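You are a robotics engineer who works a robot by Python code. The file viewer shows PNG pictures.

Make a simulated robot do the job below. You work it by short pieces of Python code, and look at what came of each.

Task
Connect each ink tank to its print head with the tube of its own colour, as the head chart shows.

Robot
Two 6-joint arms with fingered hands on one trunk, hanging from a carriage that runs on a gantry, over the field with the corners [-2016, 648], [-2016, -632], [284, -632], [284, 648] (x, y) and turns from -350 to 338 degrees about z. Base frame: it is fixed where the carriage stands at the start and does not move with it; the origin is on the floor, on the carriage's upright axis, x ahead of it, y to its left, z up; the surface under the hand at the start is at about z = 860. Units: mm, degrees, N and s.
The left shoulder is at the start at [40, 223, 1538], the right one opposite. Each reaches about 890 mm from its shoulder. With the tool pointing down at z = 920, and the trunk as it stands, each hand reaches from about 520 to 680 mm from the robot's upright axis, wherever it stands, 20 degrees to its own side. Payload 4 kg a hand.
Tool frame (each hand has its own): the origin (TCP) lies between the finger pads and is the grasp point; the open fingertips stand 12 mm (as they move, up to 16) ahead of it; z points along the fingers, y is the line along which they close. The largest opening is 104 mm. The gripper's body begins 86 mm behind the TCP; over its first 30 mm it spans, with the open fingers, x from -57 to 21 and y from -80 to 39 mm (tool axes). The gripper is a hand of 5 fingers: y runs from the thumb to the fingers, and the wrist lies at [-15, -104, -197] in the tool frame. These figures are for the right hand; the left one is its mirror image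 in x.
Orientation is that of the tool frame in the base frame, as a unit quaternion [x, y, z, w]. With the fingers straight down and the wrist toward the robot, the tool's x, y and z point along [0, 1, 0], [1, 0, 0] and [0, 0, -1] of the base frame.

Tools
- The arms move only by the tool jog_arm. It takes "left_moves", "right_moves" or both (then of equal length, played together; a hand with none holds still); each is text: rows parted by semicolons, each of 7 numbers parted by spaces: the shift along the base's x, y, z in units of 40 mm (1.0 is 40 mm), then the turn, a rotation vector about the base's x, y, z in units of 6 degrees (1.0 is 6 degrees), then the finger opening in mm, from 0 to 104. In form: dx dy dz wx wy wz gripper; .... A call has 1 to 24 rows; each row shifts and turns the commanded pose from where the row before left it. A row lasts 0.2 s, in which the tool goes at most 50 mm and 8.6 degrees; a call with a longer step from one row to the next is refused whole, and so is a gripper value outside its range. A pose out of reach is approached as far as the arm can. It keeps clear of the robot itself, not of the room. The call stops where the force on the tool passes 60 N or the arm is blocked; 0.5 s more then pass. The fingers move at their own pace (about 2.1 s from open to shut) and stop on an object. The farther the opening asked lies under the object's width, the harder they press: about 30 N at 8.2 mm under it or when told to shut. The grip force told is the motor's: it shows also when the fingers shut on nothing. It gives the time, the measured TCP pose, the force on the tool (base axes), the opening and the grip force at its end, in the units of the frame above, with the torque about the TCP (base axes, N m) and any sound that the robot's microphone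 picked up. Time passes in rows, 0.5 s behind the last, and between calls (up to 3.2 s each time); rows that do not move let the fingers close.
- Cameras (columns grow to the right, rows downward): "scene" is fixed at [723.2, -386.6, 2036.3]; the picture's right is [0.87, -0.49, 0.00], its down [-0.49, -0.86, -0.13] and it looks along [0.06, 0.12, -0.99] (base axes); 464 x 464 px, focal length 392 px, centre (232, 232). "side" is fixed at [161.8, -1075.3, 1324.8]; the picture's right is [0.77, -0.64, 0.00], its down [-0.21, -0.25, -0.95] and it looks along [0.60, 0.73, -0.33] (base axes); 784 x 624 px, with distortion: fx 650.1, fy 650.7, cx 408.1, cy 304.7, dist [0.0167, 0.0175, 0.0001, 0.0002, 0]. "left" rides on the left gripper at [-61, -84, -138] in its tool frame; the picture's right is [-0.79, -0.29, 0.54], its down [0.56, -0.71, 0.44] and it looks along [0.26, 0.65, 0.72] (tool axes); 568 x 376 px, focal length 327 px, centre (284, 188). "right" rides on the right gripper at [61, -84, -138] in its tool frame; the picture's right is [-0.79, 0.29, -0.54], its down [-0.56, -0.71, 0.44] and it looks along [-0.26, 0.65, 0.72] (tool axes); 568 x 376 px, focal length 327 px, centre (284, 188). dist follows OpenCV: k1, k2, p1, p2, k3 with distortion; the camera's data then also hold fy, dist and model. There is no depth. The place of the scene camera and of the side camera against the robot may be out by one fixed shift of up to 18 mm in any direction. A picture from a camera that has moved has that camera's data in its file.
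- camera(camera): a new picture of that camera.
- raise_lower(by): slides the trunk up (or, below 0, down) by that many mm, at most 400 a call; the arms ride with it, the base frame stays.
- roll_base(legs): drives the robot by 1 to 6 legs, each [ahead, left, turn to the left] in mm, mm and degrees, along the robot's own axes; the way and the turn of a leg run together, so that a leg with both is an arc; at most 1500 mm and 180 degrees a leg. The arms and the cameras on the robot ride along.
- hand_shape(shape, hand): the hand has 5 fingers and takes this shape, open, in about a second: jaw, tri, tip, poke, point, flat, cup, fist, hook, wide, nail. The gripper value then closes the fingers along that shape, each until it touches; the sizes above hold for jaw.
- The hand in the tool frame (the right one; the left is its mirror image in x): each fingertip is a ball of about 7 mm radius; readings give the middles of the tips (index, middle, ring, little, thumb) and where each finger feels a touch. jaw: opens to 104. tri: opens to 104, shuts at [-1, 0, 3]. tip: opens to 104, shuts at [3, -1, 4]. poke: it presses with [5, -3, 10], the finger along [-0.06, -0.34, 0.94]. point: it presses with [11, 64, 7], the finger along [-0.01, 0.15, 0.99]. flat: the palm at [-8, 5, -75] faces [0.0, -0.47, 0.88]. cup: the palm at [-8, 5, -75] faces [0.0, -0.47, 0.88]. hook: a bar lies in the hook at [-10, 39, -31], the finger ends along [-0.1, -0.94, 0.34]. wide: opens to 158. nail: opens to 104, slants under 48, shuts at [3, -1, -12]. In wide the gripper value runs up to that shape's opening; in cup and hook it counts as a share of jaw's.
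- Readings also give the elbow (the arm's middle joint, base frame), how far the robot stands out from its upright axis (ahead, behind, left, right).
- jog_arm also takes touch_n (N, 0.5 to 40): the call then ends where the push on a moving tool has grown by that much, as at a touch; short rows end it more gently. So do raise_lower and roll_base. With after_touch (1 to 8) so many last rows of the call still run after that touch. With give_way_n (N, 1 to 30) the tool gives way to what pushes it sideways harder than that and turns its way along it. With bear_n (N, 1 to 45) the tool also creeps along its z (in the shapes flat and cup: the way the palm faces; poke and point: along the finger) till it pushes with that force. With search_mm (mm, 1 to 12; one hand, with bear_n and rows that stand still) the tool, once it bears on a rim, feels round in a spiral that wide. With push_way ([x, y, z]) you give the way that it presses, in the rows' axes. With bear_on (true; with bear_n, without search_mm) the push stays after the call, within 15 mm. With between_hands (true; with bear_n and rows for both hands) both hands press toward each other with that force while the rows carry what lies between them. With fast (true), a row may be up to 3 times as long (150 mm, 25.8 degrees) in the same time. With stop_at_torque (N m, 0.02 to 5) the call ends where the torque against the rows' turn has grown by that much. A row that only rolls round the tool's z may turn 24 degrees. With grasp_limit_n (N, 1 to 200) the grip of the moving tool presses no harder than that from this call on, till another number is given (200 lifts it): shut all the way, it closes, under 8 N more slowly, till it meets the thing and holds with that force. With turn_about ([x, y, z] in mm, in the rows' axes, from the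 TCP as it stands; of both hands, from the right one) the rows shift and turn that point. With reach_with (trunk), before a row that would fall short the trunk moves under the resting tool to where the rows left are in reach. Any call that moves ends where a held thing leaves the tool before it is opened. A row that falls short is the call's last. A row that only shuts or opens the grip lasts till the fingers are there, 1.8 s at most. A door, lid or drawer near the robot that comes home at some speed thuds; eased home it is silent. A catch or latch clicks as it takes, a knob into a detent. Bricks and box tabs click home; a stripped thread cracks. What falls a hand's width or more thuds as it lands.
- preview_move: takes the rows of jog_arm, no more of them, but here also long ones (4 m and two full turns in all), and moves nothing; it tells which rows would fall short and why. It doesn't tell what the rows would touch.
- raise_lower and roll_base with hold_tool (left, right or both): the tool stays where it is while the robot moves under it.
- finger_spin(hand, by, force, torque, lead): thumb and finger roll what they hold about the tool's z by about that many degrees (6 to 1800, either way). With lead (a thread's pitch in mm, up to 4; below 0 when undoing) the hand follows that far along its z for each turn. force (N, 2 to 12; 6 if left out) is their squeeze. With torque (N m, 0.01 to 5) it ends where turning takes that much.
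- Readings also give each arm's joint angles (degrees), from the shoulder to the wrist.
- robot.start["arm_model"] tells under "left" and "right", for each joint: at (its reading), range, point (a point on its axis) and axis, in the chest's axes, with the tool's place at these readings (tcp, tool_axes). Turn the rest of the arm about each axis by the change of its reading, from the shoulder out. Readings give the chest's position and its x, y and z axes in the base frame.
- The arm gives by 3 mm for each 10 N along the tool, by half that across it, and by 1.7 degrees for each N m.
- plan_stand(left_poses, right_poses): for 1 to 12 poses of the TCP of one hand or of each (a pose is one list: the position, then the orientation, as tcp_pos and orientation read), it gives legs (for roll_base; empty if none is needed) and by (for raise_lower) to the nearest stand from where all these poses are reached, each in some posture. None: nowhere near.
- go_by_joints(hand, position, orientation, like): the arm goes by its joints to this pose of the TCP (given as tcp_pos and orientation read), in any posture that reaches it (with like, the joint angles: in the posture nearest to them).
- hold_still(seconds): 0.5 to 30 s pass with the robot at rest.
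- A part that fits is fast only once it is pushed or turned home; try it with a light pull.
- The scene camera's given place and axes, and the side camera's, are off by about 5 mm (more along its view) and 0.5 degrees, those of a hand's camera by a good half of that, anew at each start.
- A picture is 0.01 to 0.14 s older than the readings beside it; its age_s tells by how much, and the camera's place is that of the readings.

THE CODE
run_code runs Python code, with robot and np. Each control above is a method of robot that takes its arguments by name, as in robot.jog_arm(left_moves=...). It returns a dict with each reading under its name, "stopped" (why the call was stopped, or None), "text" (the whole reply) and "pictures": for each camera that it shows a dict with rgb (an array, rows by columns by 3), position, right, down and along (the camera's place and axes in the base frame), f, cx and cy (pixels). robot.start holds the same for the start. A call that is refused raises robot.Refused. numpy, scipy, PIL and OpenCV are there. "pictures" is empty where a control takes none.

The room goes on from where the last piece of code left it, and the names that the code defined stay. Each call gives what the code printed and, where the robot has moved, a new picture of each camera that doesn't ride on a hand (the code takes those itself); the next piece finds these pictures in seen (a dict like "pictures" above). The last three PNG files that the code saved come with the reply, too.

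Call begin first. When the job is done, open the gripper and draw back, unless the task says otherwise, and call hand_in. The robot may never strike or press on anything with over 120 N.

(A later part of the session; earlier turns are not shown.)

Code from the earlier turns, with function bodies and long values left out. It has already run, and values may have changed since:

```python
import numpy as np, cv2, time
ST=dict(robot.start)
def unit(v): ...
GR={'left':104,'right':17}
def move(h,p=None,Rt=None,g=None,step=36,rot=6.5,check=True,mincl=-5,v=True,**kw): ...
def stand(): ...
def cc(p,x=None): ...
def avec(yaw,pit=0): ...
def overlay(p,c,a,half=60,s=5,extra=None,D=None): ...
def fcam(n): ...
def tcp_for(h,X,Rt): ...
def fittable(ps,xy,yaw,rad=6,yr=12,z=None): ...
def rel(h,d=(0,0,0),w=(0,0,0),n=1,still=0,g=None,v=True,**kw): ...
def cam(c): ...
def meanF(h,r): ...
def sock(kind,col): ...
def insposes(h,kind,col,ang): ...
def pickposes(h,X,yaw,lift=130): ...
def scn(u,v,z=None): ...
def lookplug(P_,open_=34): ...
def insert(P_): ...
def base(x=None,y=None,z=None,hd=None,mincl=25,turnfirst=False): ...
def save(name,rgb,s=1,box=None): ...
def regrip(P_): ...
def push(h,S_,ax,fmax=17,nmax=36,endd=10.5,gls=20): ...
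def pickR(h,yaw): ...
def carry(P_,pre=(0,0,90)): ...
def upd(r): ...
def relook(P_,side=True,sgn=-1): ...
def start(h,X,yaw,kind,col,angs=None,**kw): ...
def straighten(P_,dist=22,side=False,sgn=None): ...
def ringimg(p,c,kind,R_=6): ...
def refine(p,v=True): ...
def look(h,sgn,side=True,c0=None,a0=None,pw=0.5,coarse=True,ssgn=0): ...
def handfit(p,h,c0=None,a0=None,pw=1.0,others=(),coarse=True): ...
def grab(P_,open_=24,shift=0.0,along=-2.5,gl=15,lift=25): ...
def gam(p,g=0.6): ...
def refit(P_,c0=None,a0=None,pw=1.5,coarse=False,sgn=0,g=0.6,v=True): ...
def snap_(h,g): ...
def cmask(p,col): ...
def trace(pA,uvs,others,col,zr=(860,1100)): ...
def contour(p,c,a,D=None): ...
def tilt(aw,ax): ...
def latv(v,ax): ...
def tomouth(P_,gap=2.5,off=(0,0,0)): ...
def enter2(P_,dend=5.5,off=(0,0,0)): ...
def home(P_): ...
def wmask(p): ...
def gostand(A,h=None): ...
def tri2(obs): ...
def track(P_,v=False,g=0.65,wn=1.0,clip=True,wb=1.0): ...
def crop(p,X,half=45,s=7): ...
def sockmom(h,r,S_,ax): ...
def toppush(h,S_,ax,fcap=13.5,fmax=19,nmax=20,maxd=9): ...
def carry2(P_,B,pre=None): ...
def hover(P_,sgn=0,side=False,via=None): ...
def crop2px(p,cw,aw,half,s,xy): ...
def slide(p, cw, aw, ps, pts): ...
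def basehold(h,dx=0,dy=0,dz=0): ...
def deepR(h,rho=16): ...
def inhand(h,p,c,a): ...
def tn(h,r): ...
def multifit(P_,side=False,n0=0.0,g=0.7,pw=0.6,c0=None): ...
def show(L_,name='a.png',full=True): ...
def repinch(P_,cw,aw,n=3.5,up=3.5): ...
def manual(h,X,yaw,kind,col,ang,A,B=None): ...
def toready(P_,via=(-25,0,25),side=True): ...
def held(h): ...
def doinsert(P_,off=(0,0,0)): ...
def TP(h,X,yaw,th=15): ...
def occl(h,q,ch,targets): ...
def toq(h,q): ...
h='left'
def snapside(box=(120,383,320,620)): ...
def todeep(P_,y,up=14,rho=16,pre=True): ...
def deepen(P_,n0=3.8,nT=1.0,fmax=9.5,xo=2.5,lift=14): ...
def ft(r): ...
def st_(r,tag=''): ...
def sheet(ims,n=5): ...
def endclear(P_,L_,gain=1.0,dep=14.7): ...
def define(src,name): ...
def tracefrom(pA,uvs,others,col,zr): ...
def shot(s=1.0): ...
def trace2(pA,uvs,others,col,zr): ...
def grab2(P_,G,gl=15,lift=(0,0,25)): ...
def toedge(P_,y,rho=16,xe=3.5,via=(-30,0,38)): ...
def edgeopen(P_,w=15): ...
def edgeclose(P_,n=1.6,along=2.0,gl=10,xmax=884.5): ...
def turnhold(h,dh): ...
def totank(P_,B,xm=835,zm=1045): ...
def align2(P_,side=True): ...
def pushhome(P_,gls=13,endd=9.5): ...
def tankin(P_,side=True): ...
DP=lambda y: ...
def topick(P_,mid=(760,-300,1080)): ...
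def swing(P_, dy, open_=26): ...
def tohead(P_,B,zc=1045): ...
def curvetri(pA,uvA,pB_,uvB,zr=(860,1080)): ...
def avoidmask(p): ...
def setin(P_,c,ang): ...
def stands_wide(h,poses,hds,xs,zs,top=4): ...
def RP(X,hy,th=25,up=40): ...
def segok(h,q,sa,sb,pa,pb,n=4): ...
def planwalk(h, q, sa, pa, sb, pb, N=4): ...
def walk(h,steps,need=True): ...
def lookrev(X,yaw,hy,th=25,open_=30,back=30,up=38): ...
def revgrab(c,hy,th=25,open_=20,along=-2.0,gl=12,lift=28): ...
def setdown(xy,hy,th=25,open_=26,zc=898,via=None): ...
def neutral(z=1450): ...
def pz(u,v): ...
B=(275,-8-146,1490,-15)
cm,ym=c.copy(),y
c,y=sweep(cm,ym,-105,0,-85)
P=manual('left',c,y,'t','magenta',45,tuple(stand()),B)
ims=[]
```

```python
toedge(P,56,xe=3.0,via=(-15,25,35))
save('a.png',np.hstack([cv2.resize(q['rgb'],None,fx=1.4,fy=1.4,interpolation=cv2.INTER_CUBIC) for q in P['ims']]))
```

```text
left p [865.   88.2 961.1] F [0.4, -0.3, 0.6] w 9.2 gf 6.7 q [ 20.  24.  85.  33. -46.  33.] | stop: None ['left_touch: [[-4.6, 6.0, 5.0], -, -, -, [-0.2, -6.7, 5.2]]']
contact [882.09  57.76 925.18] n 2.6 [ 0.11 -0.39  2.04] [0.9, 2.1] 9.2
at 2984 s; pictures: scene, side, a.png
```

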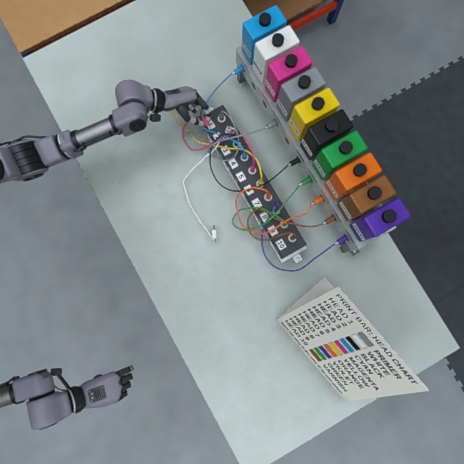

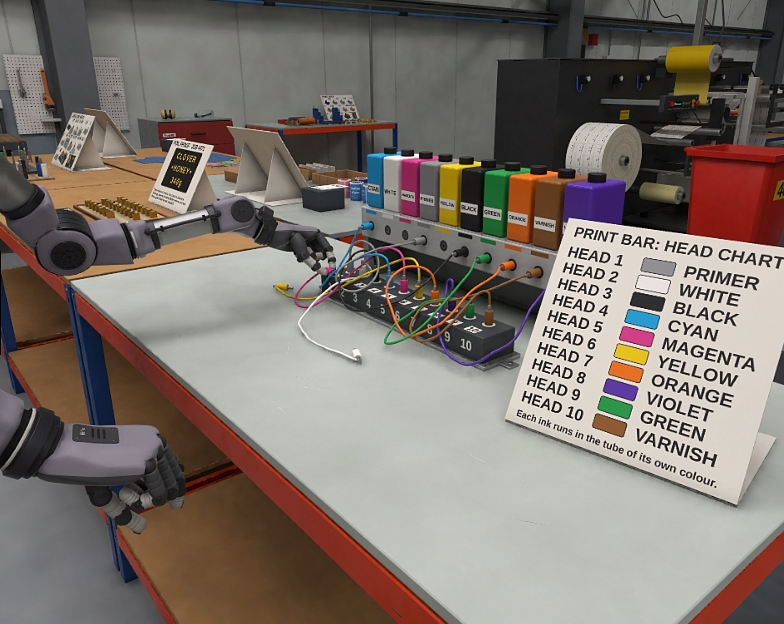

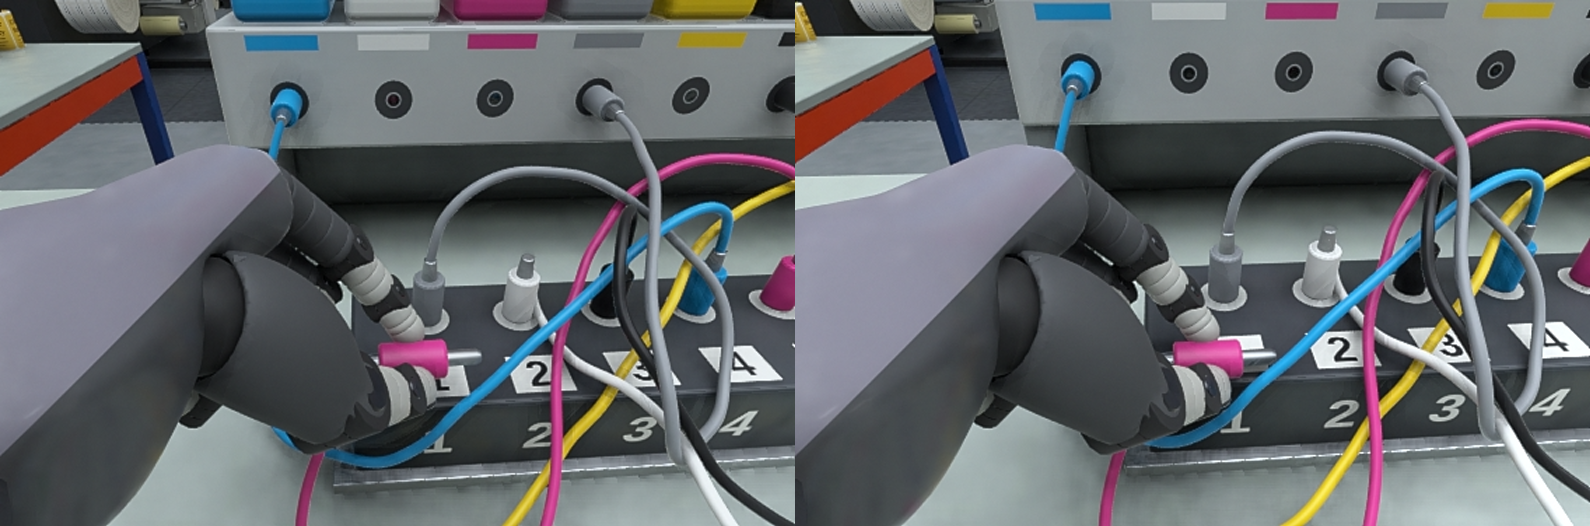

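```python
c,y,s=edgeopen(P)
if 880<c[0]<888 and abs(c[1]-57)<5 and abs(y+92)<18:
    print(edgeclose(P,along=1.5,xmax=883))
```

```text
plug [893.29  59.82 922.65] -92.2 0.34 pinch [882.19  57.82 924.21]
at 2987 s; pictures: scene, side, a.png
```

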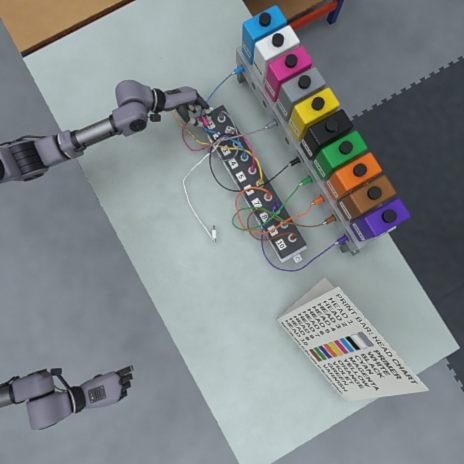

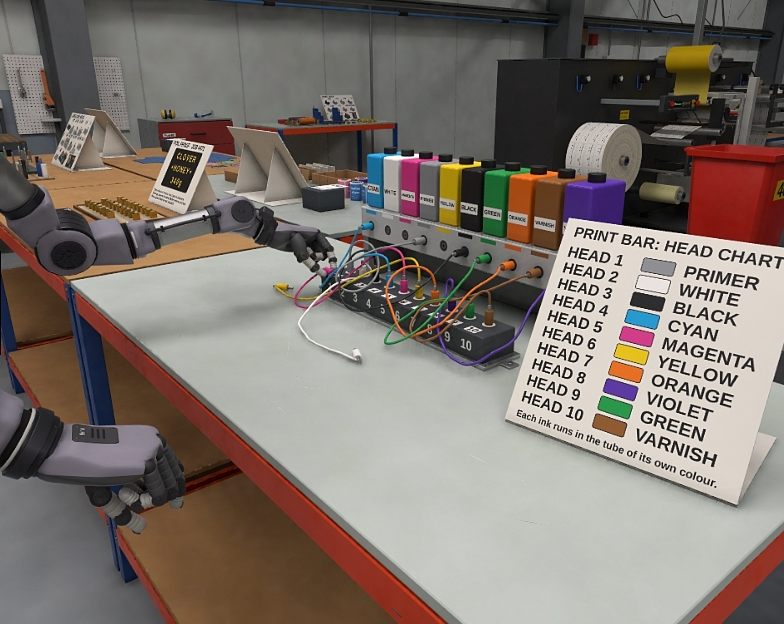

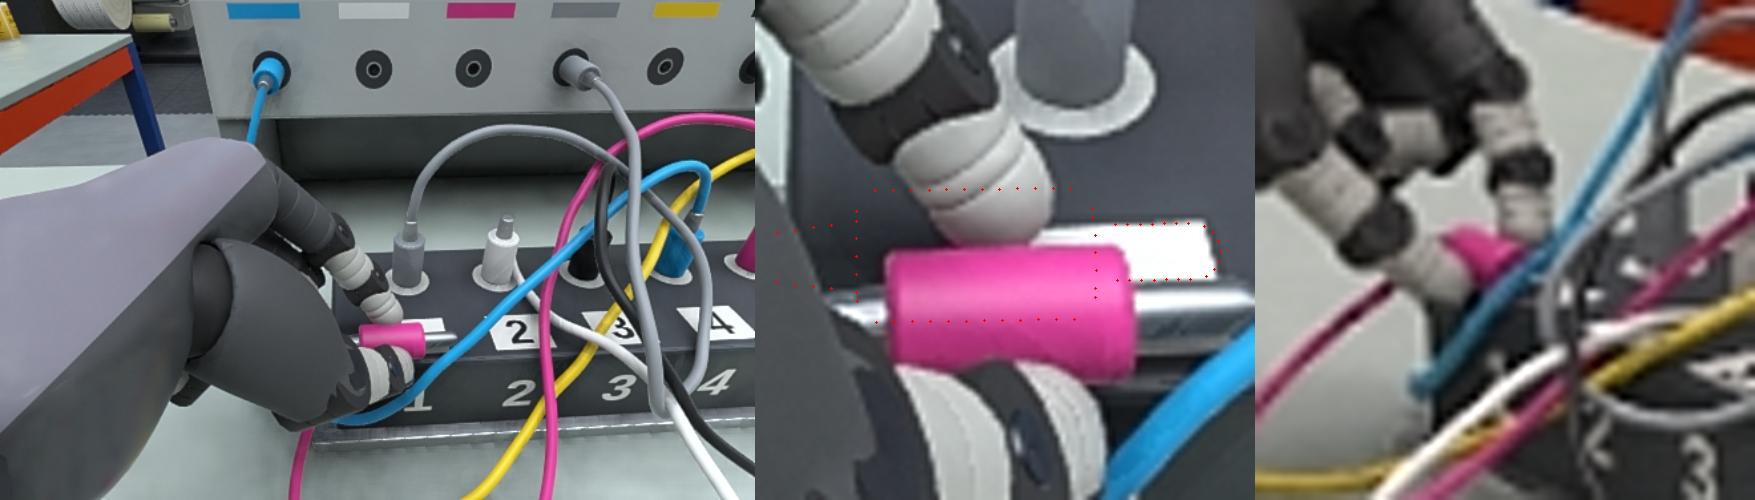

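```python
p=P['ims'][-1]
c2,y2,s2=fittable([gam(p,.8)],[884.8,57],-91.4,rad=0.6,yr=3,z=922.65);print(c2,y2,s2)
save('a.png',overlay(p,c2,avec(y2),50,6))
if abs(c2[0]-884.8)<1.5 and abs(c2[1]-57)<1.5:
    P['ec'],P['ey']=c2,y2;print(edgeclose(P,along=1.5,xmax=883))
```

```text
[884.    57.17 922.65] -90.24100451269257 0.3475221861129088
at [ 0.2  -0.05  0.33] [ 0.03  0.19 -0.41]
left p [860.3  62.5 956.7] F [0.06, -0.1, 0.58] w 8.8 gf 9.9 q [ 19.  21.  86.  29. -46.  34.] | stop: None ['left_touch: [[-4.8, 6.8, 3.6], -, -, -, [-0.9, -7.2, 4.0]]']
[0.3, 1.7] [ -0.3 -12.1  -0.4  -1.1  11.4   1. ]
True
at 2992 s; pictures: scene, side, a.png, b.png
```

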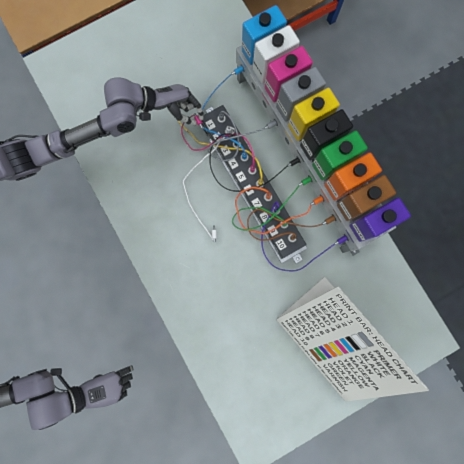

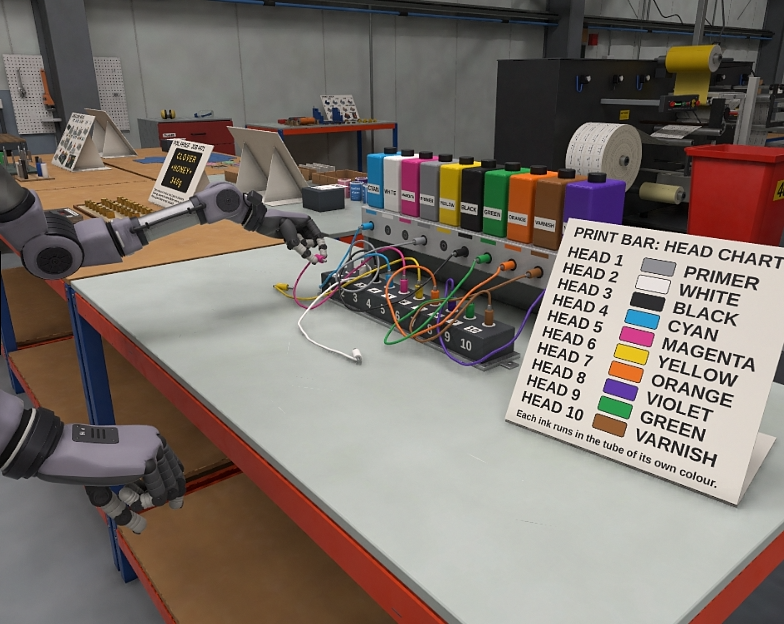

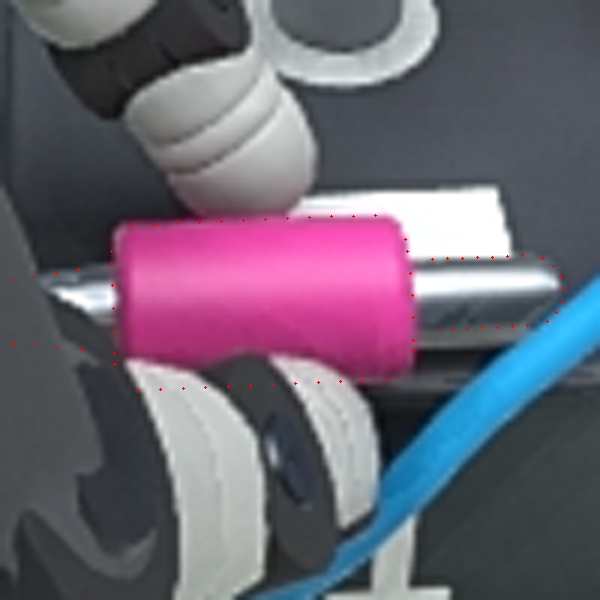

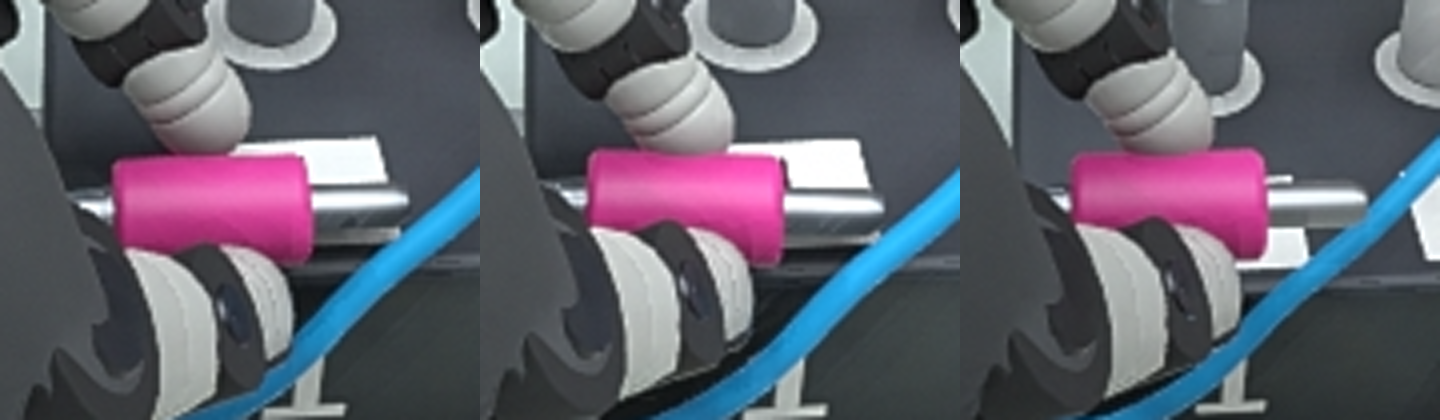

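```python
AVOID=[]
L_=totank(P,(275,-8-146,1490,-15))
```

```text
None
stand [ 128.5 -127.9 1437.4  -14.9] [ 835.    63.5 1008. ]
left p [ 830.7   15.  1047. ] F [-0.5, -0.3, 0.6] w 8.8 gf 4.3 q [ 31.   4.  80.   2. -93. 137.] | stop: None ['left_touch: [[-4.5, 6.3, 5.3], -, -, -, [-0.6, -7.0, 4.0]]']
None
stand [ 128.5 -127.9 1490.7  -14.9] [ 831.2   15.1 1047. ]
stand [ 206.1 -149.1 1488.9  -15.1]
None
stand [ 272.7 -153.  1489.7  -14.7] [ 902.6  -10.5 1046.3]
left p [ 906.7   -6.8 1074.6] F [-1.0, 0.7, 0.7] w 10.2 gf 3.6 q [ 19.   4.  95.   2. -95. 138.] | stop: None ['left_touch: [[-4.9, 6.0, 4.6], -, -, -, [-0.5, -8.1, 3.5]]']
left p [974.5  -6.8 990.1] F [0.09, -0.18, 0.31] w 10.5 gf 5.0 q [ 29.   4.  63.   3. -74. 136.] | stop: None ['left_touch: [[-3.9, 7.0, 3.9], -, -, -, [0.4, -6.8, 5.9]]']
alts(n,tilt,s) [(np.float64(5.1), np.float64(-0.4), np.float64(0.593)), (np.float64(5.1), np.float64(-0.4), np.float64(0.593)), (np.float64(6.8), np.float64(-4.7), np.float64(0.583)), (np.float64(7.6), np.float64(14.8), np.float64(0.534))]
inhand [-0.43 -2.7   5.06] [ 6.37 -0.43]
[1.0, 4.0] tip-S [-37.24  -4.83  -2.59] [ 0.99 -0.08  0.09]
at 3012 s; pictures: scene, side, a.png
```

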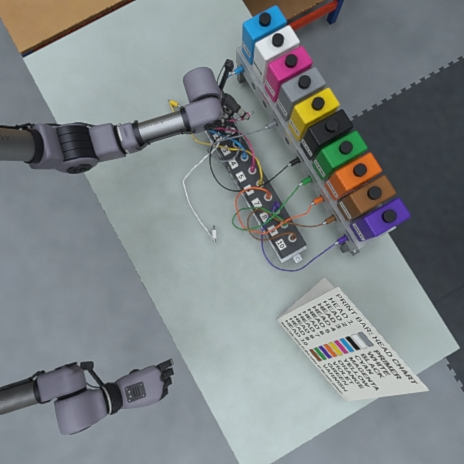

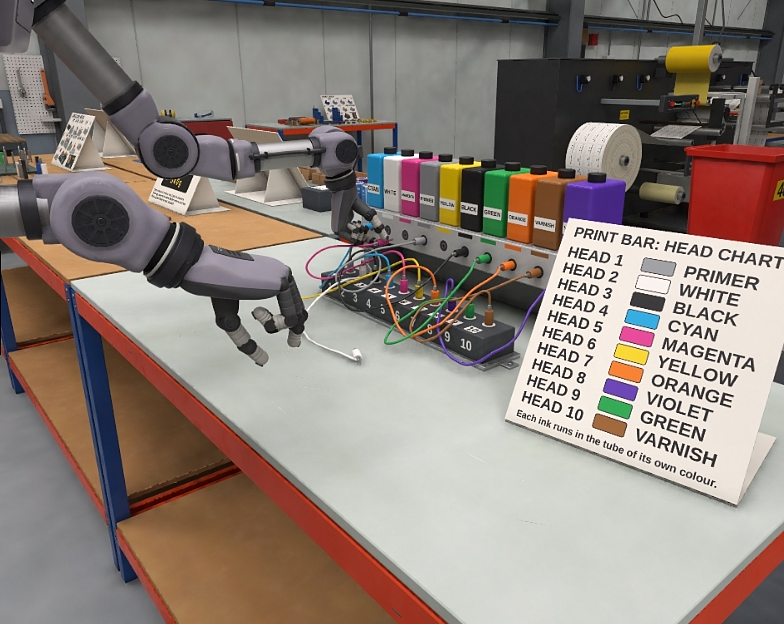

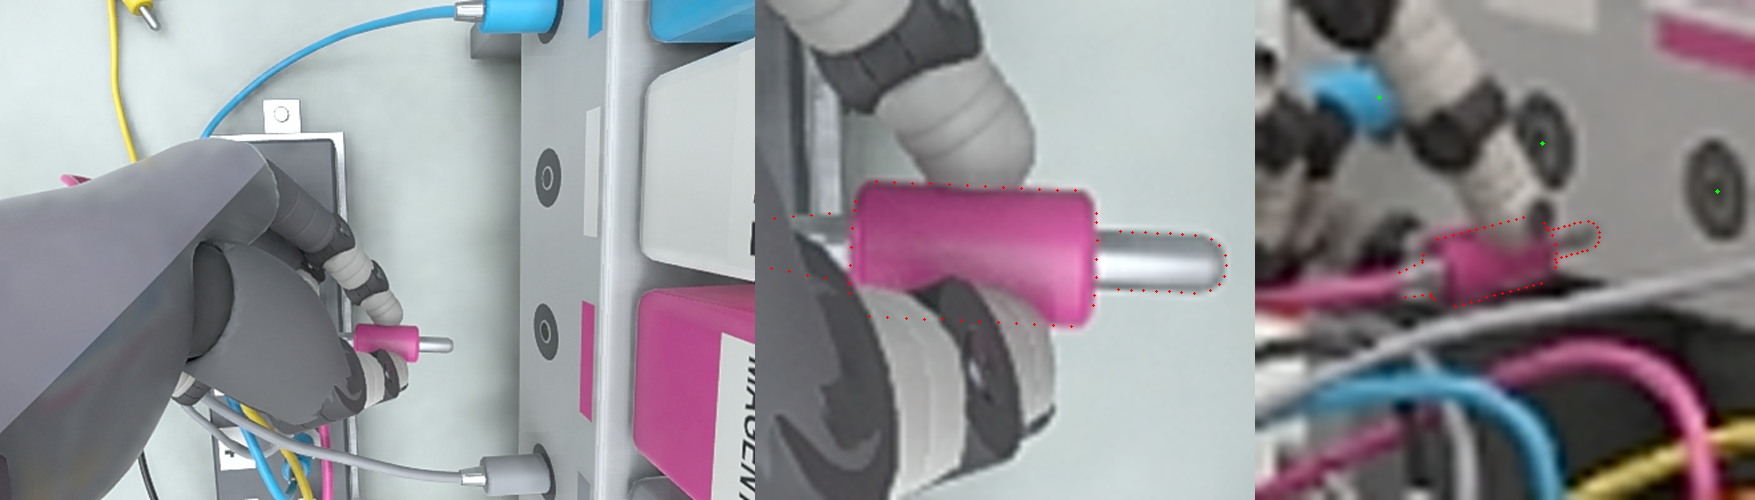

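```python
S_,ax_=sock('t','magenta')
ok=align2(P,True);print(ok,tn(h,ST),ST[h+'_grip_force'] if h+'_grip_force' in ST else None)
if ok: print(tankin2(P))
```

```text
alts(n,tilt,s) [(np.float64(4.2), np.float64(0.5), np.float64(0.583)), (np.float64(4.2), np.float64(0.5), np.float64(0.583)), (np.float64(4.2), np.float64(0.5), np.float64(0.583)), (np.float64(4.2), np.float64(0.5), np.float64(0.583))]
inhand [-0.59 -2.38  4.18] [6.19 0.49]
[-18.36   0.1    0.71] [ 1.   -0.02 -0.  ]
alts(n,tilt,s) [(np.float64(4.8), np.float64(0.5), np.float64(0.509)), (np.float64(4.8), np.float64(0.5), np.float64(0.509)), (np.float64(3.8), np.float64(-14.2), np.float64(0.488)), (np.float64(3.5), np.float64(-12.6), np.float64(0.482))]
inhand [-0.51 -2.58  4.84] [5.97 0.45]
[-7.19  0.16  0.01] [ 1.   -0.01 -0.  ] [ -0.4 -12.5   0.9  -0.5  12.3   1.5]
True [0.2, 2.7] 4.2
mouth: ball off [0.   0.24 0.47] gap 2.0 axis [ 1.   -0.01  0.01] tilt 0.8 s 0.38
[-0.9 -0.0 l[0. 0.] t1] [0.4 0.2 l[-0.1 -0. ] t1] [1.8 -0.0 l[-0.3  0.2] t1] [2.7 0.1 l[0. 0.] t1] [3.0 0.6 l[ 0.2 -0. ] t1] [3.6 1.6 l[ 0.1 -0.1] t2] [5.1 2.7 l[0.5 0.3] t3] [5.4 3.7 l[ 1.2 -0.2] t3] [5.2 3.7 l[ 1.2 -0.6] t2] [7.1 3.1 l[ 1.5 -0.7] t1] [7.4 2.5 l[ 1.3 -0.6] t1] [8.2 4.1 l[1.4 0. ] t1] entered ball [ 5.06  0.13 -0.31] axis [ 1.   -0.   -0.01] [-4.08  1.42  0.  ]
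13 steps [13.1 12.6N e(2.8,-5.5) F(-1.0,-2.7) u(0.04,0.01) w8.0 g21 s0.2] [12.5 13.5N e(3.5,-5.1) F(-1.6,-3.6) u(0.02,0.01) w7.9 g21 s1.2] [9.2 8.8N e(4.1,-5.8) F(-3.2,-2.2) u(-0.00,-0.02) w8.1 g21 s0.3 ['heard: snap']]
pressed [-14.3    4.3    3.74] []
unloaded [-3.38  3.52 -3.19]
gap,tilt,off [-1.04  0.56 -0.28  0.07 -0.3 ] s 0.61
left p [ 948.2   25.7 1115.2] F [0.0, -0.2, -0.3] w 23.2 gf 0.0 q [  29.    9.   87.    7. -102.  142.] | stop: None []
DONE t magenta
True
at 3054 s; pictures: scene, side, a.png, b.png, c.png
```

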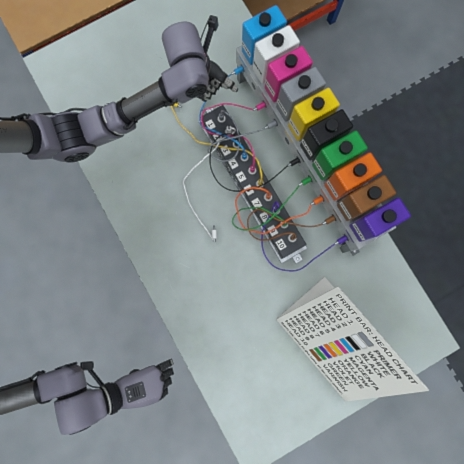

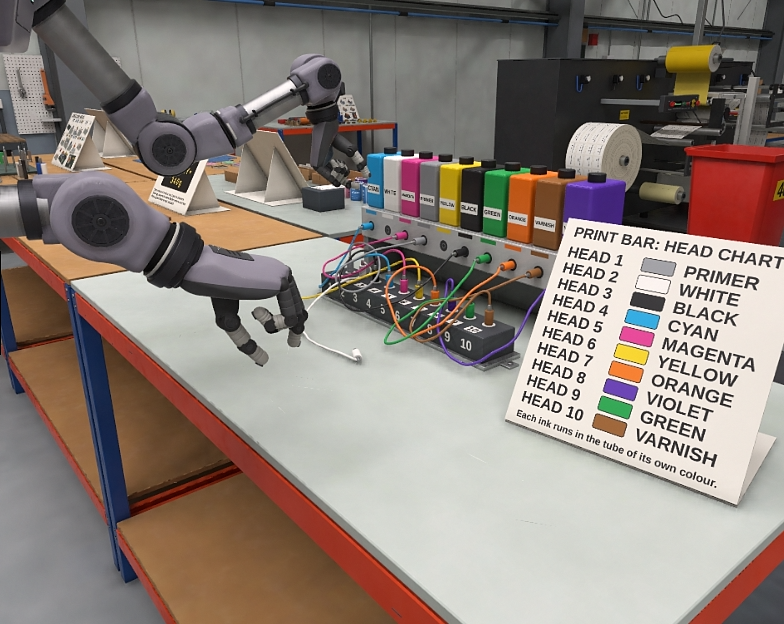

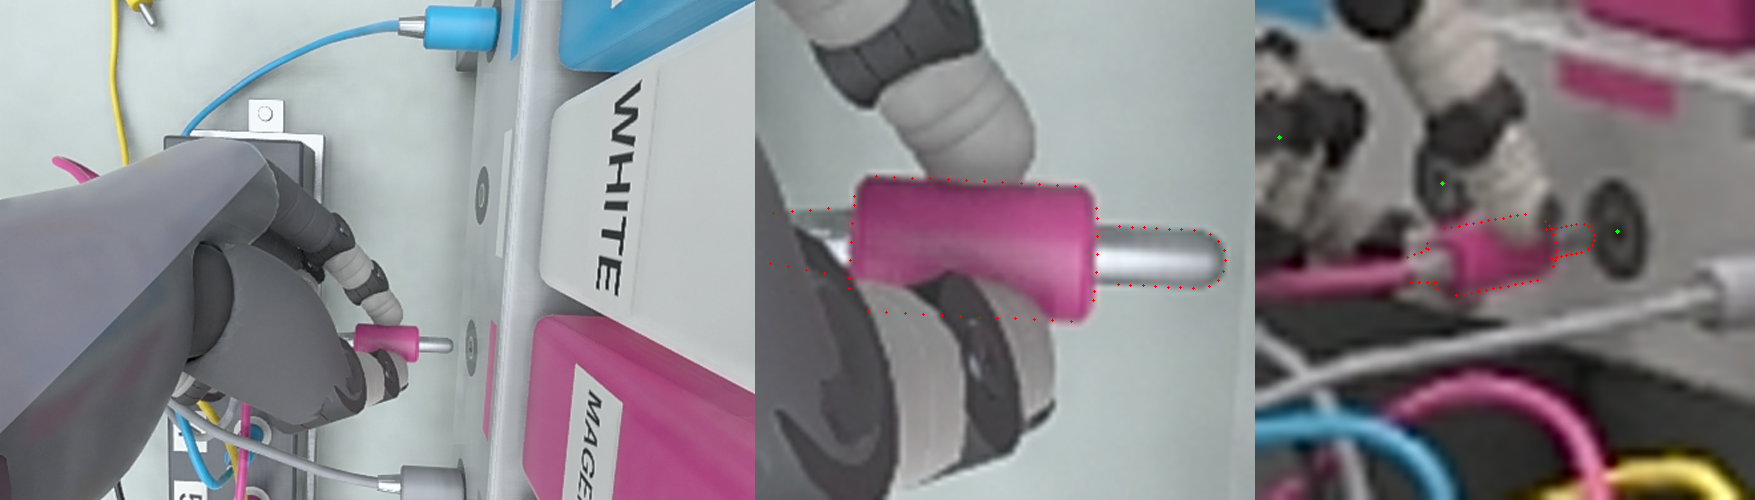

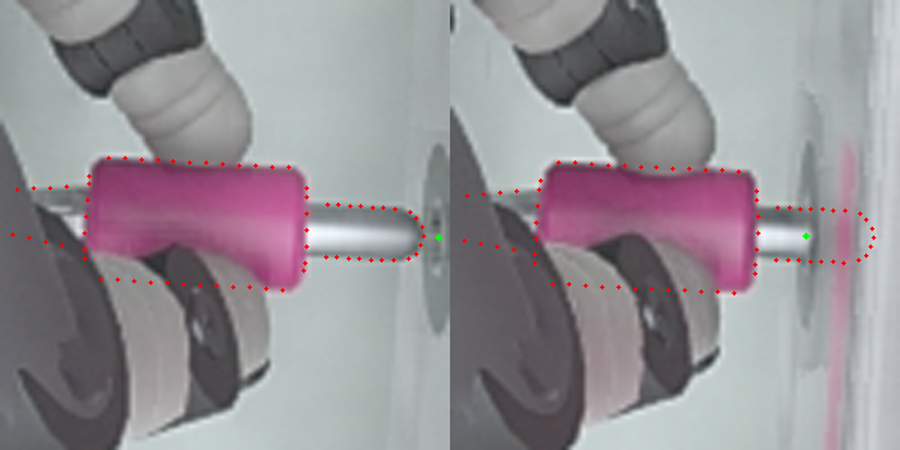

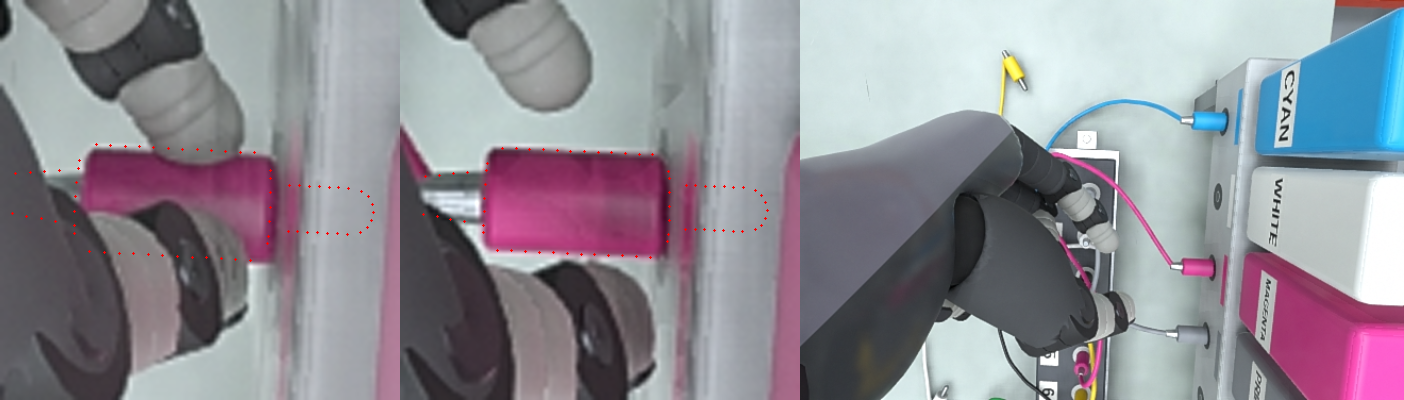

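```python
base(x=170)
move(h,*TP(h,[775,110,1000],-75,25),v=False);rel(h,still=2,v=False)
p1=cc(cam(h));save('a.png',cv2.resize(p1['rgb'],None,fx=2.4,fy=2.4,interpolation=cv2.INTER_CUBIC))
move(h,*TP(h,[745,-30,1000],-80,25),v=False);rel(h,still=2,v=False)
p2=cc(cam(h));save('b.png',cv2.resize(p2['rgb'],None,fx=2.4,fy=2.4,interpolation=cv2.INTER_CUBIC))
ps=fcam('scene');save('c.png',cv2.resize(ps['rgb'][70:290,140:360],None,fx=5,fy=5,interpolation=cv2.INTER_CUBIC))
```

```text
stand [ 170.1 -151.9 1489.5  -14.8]
at 3063 s; pictures: scene, side, a.png, b.png, c.png
```

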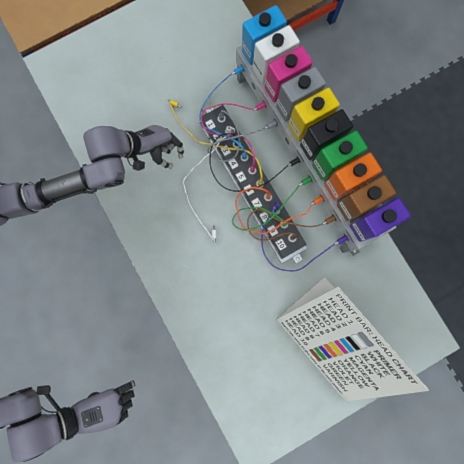

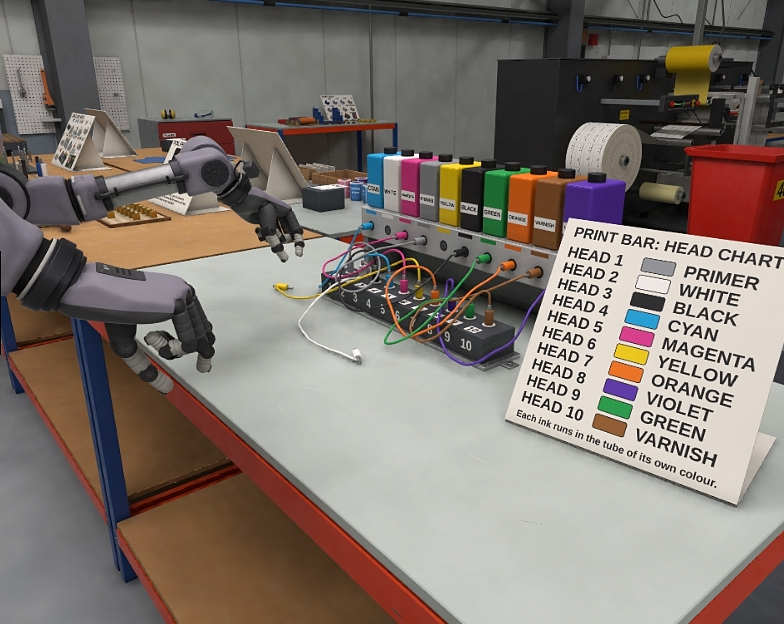

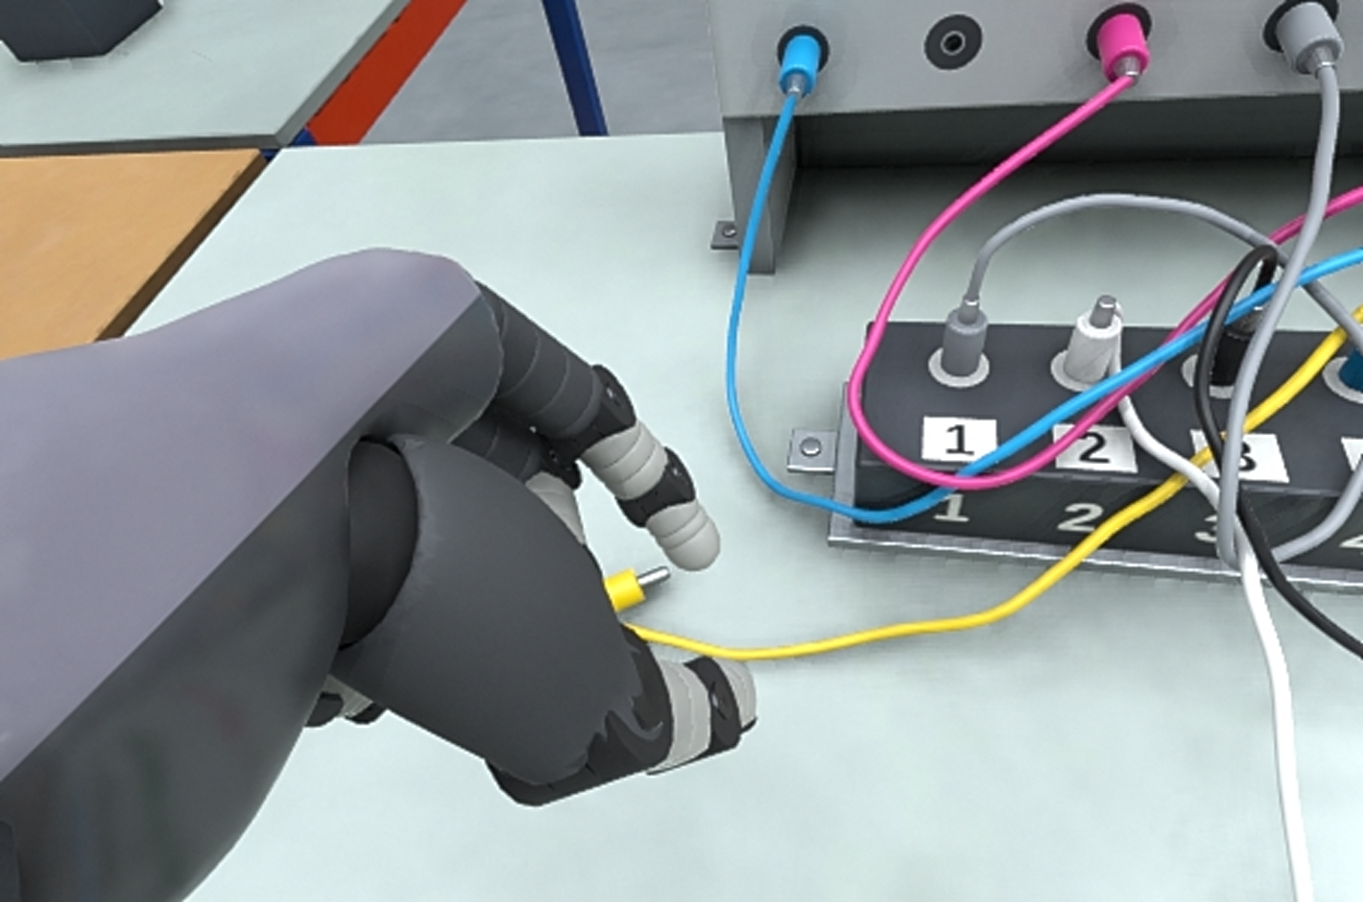

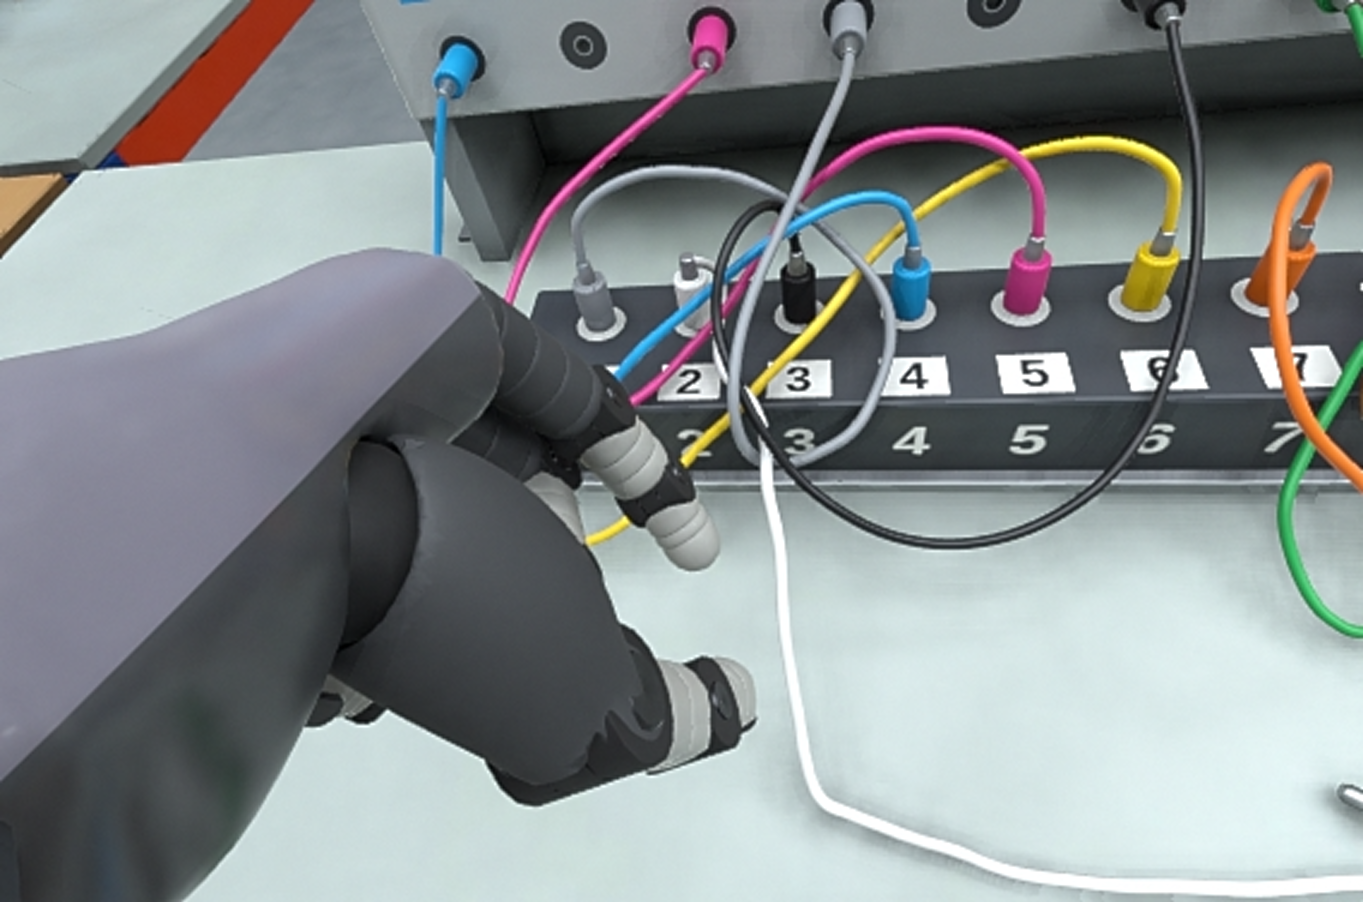

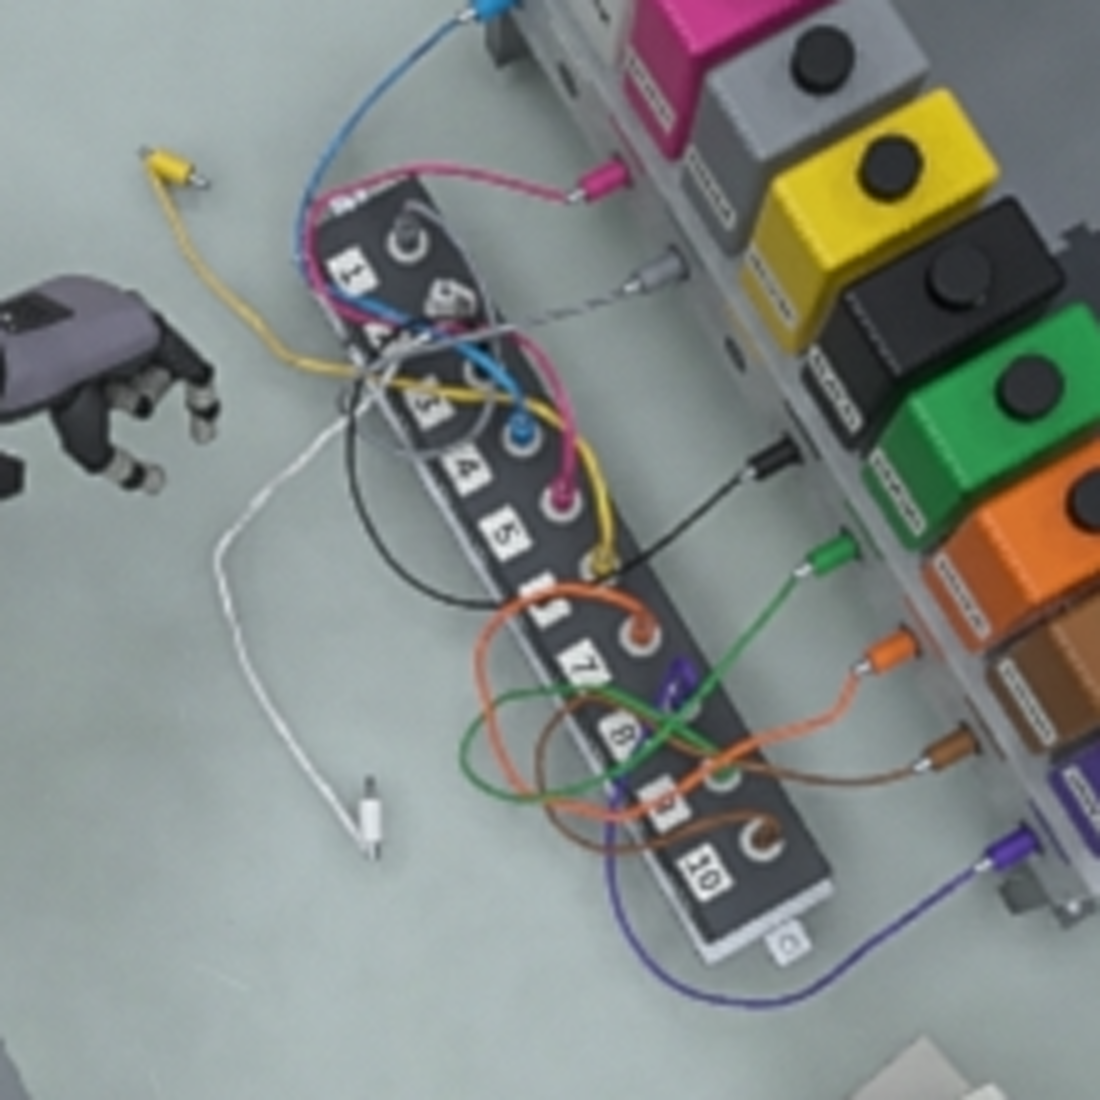

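```python
def pz(u,v): return (140+u/5-0.5,70+v/5-0.5)
a=scn(*pz(374,858));b=scn(*pz(370,780));Xw=a+unit(b-a)*21;yw=np.degrees(np.arctan2(*(b-a)[1::-1]));print(a,b,Xw,yw)
for col,nb in [('white','cyan'),('yellow','grey')]:
    IP=insposes(h,'t',col,45);S_,ax_=sock('t',col);Rt=IP[-1][1];tp=tcp_for(h,S_-ax_*12,Rt)
    print(col,'nb',sock('t',nb)[0]-S_);print(np.array([tp+Rt@np.array(t)-S_ for t in ST[h+'_fingertips']]).round())
Rd=deepR(h);tp=DP(-140)[1][0];print('edge',np.array([tp+Rd@np.array(t) for t in ST[h+'_fingertips']]).round())
Xp=np.r_[(a+21*avec(-45))[:2],867]
poses=pickposes(h,Xp,-45)[:2]+DP(-140)+[TP(h,[745,-220,875],-60,15)]
res=stands_wide(h,poses,(-30,-15,0),(90,130,170),(1330,1400),top=8)
```

```text
[ 733.94 -260.81  867.3 ] [ 754.96 -218.57  867.3 ] [ 743.3  -242.01  867.3 ] 63.554080013480885
white nb [-0.02 61.86  0.  ]
[[-12.  12. -13.]
 [-51.  18.  31.]
 [-67.  11.  34.]
 [-82.   4.  38.]
 [-11. -14.  13.]]
yellow nb [-0.02 61.86  0.  ]
[[-12.  12. -13.]
 [-51.  18.  31.]
 [-67.  11.  34.]
 [-82.   4.  38.]
 [-11. -14.  13.]]
edge [[ 900. -140.  926.]
 [ 864. -101.  953.]
 [ 858.  -85.  948.]
 [ 851.  -70.  943.]
 [ 864. -141.  916.]]
59.1 [ 130. -450. 1330.  -15.] [  5.   1.  94. -24. -64.  90.] [49, 14, 56, 9, 37] 146 176
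56.1 [  90. -300. 1330.  -30.] [  9.  -1.  88. -34. -69. 106.] [49, 14, 56, 9, 37] 280 263
55.8 [ 170. -525. 1330.  -15.] [ -5.  13. 104. -14. -64.  94.] [49, 14, 56, 9, 37] 110 140
55.5 [  90. -450. 1330.  -15.] [ 12.   2.  86. -23. -62.  91.] [49, 14, 56, 9, 37] 184 177
55.3 [ 170. -450. 1330.  -15.] [ -1.  -1. 102. -26. -64.  90.] [49, 14, 56, 9, 37] 110 158
55.1 [ 170. -450. 1400.  -15.] [ -2.  -1.  89. -29. -52.  97.] [49, 14, 56, 9, 37] 153 151
55.0 [ 130. -525. 1330.  -15.] [  2.  13.  97. -13. -63.  93.] [49, 14, 56, 9, 37] 146 130
54.5 [  90. -375. 1330.  -30.] [  3.  10.  95. -24. -70. 106.] [49, 14, 56, 9, 37] 280 224
at 3063 s; pictures: none, as the robot has not moved
```

```python
base(x=130,y=-450)
basehold(h,dz=1330-stand()[2])
GR[h]=34
move(h,*TP(h,[735,-205,925],-65,15),v=False);rel(h,still=2,v=False)
p=cc(cam(h));c,y,s=fittable([p],Xw,yw,rad=7,yr=12);print(c,y,s)
save('a.png',np.hstack([cv2.resize(p['rgb'],None,fx=1.6,fy=1.6,interpolation=cv2.INTER_CUBIC)[:600],overlay(p,c,avec(y),60,5)]))
```

```text
stand [ 131.7 -446.2 1489.8  -14.4]
None
stand [ 131.6 -446.6 1330.1  -14.4] [ 706.9 -322.2 1002.4]
[ 743.21 -244.32  867.3 ] 62.7363682225931 0.6046040690811487
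at 3070 s; pictures: scene, side, a.png
```

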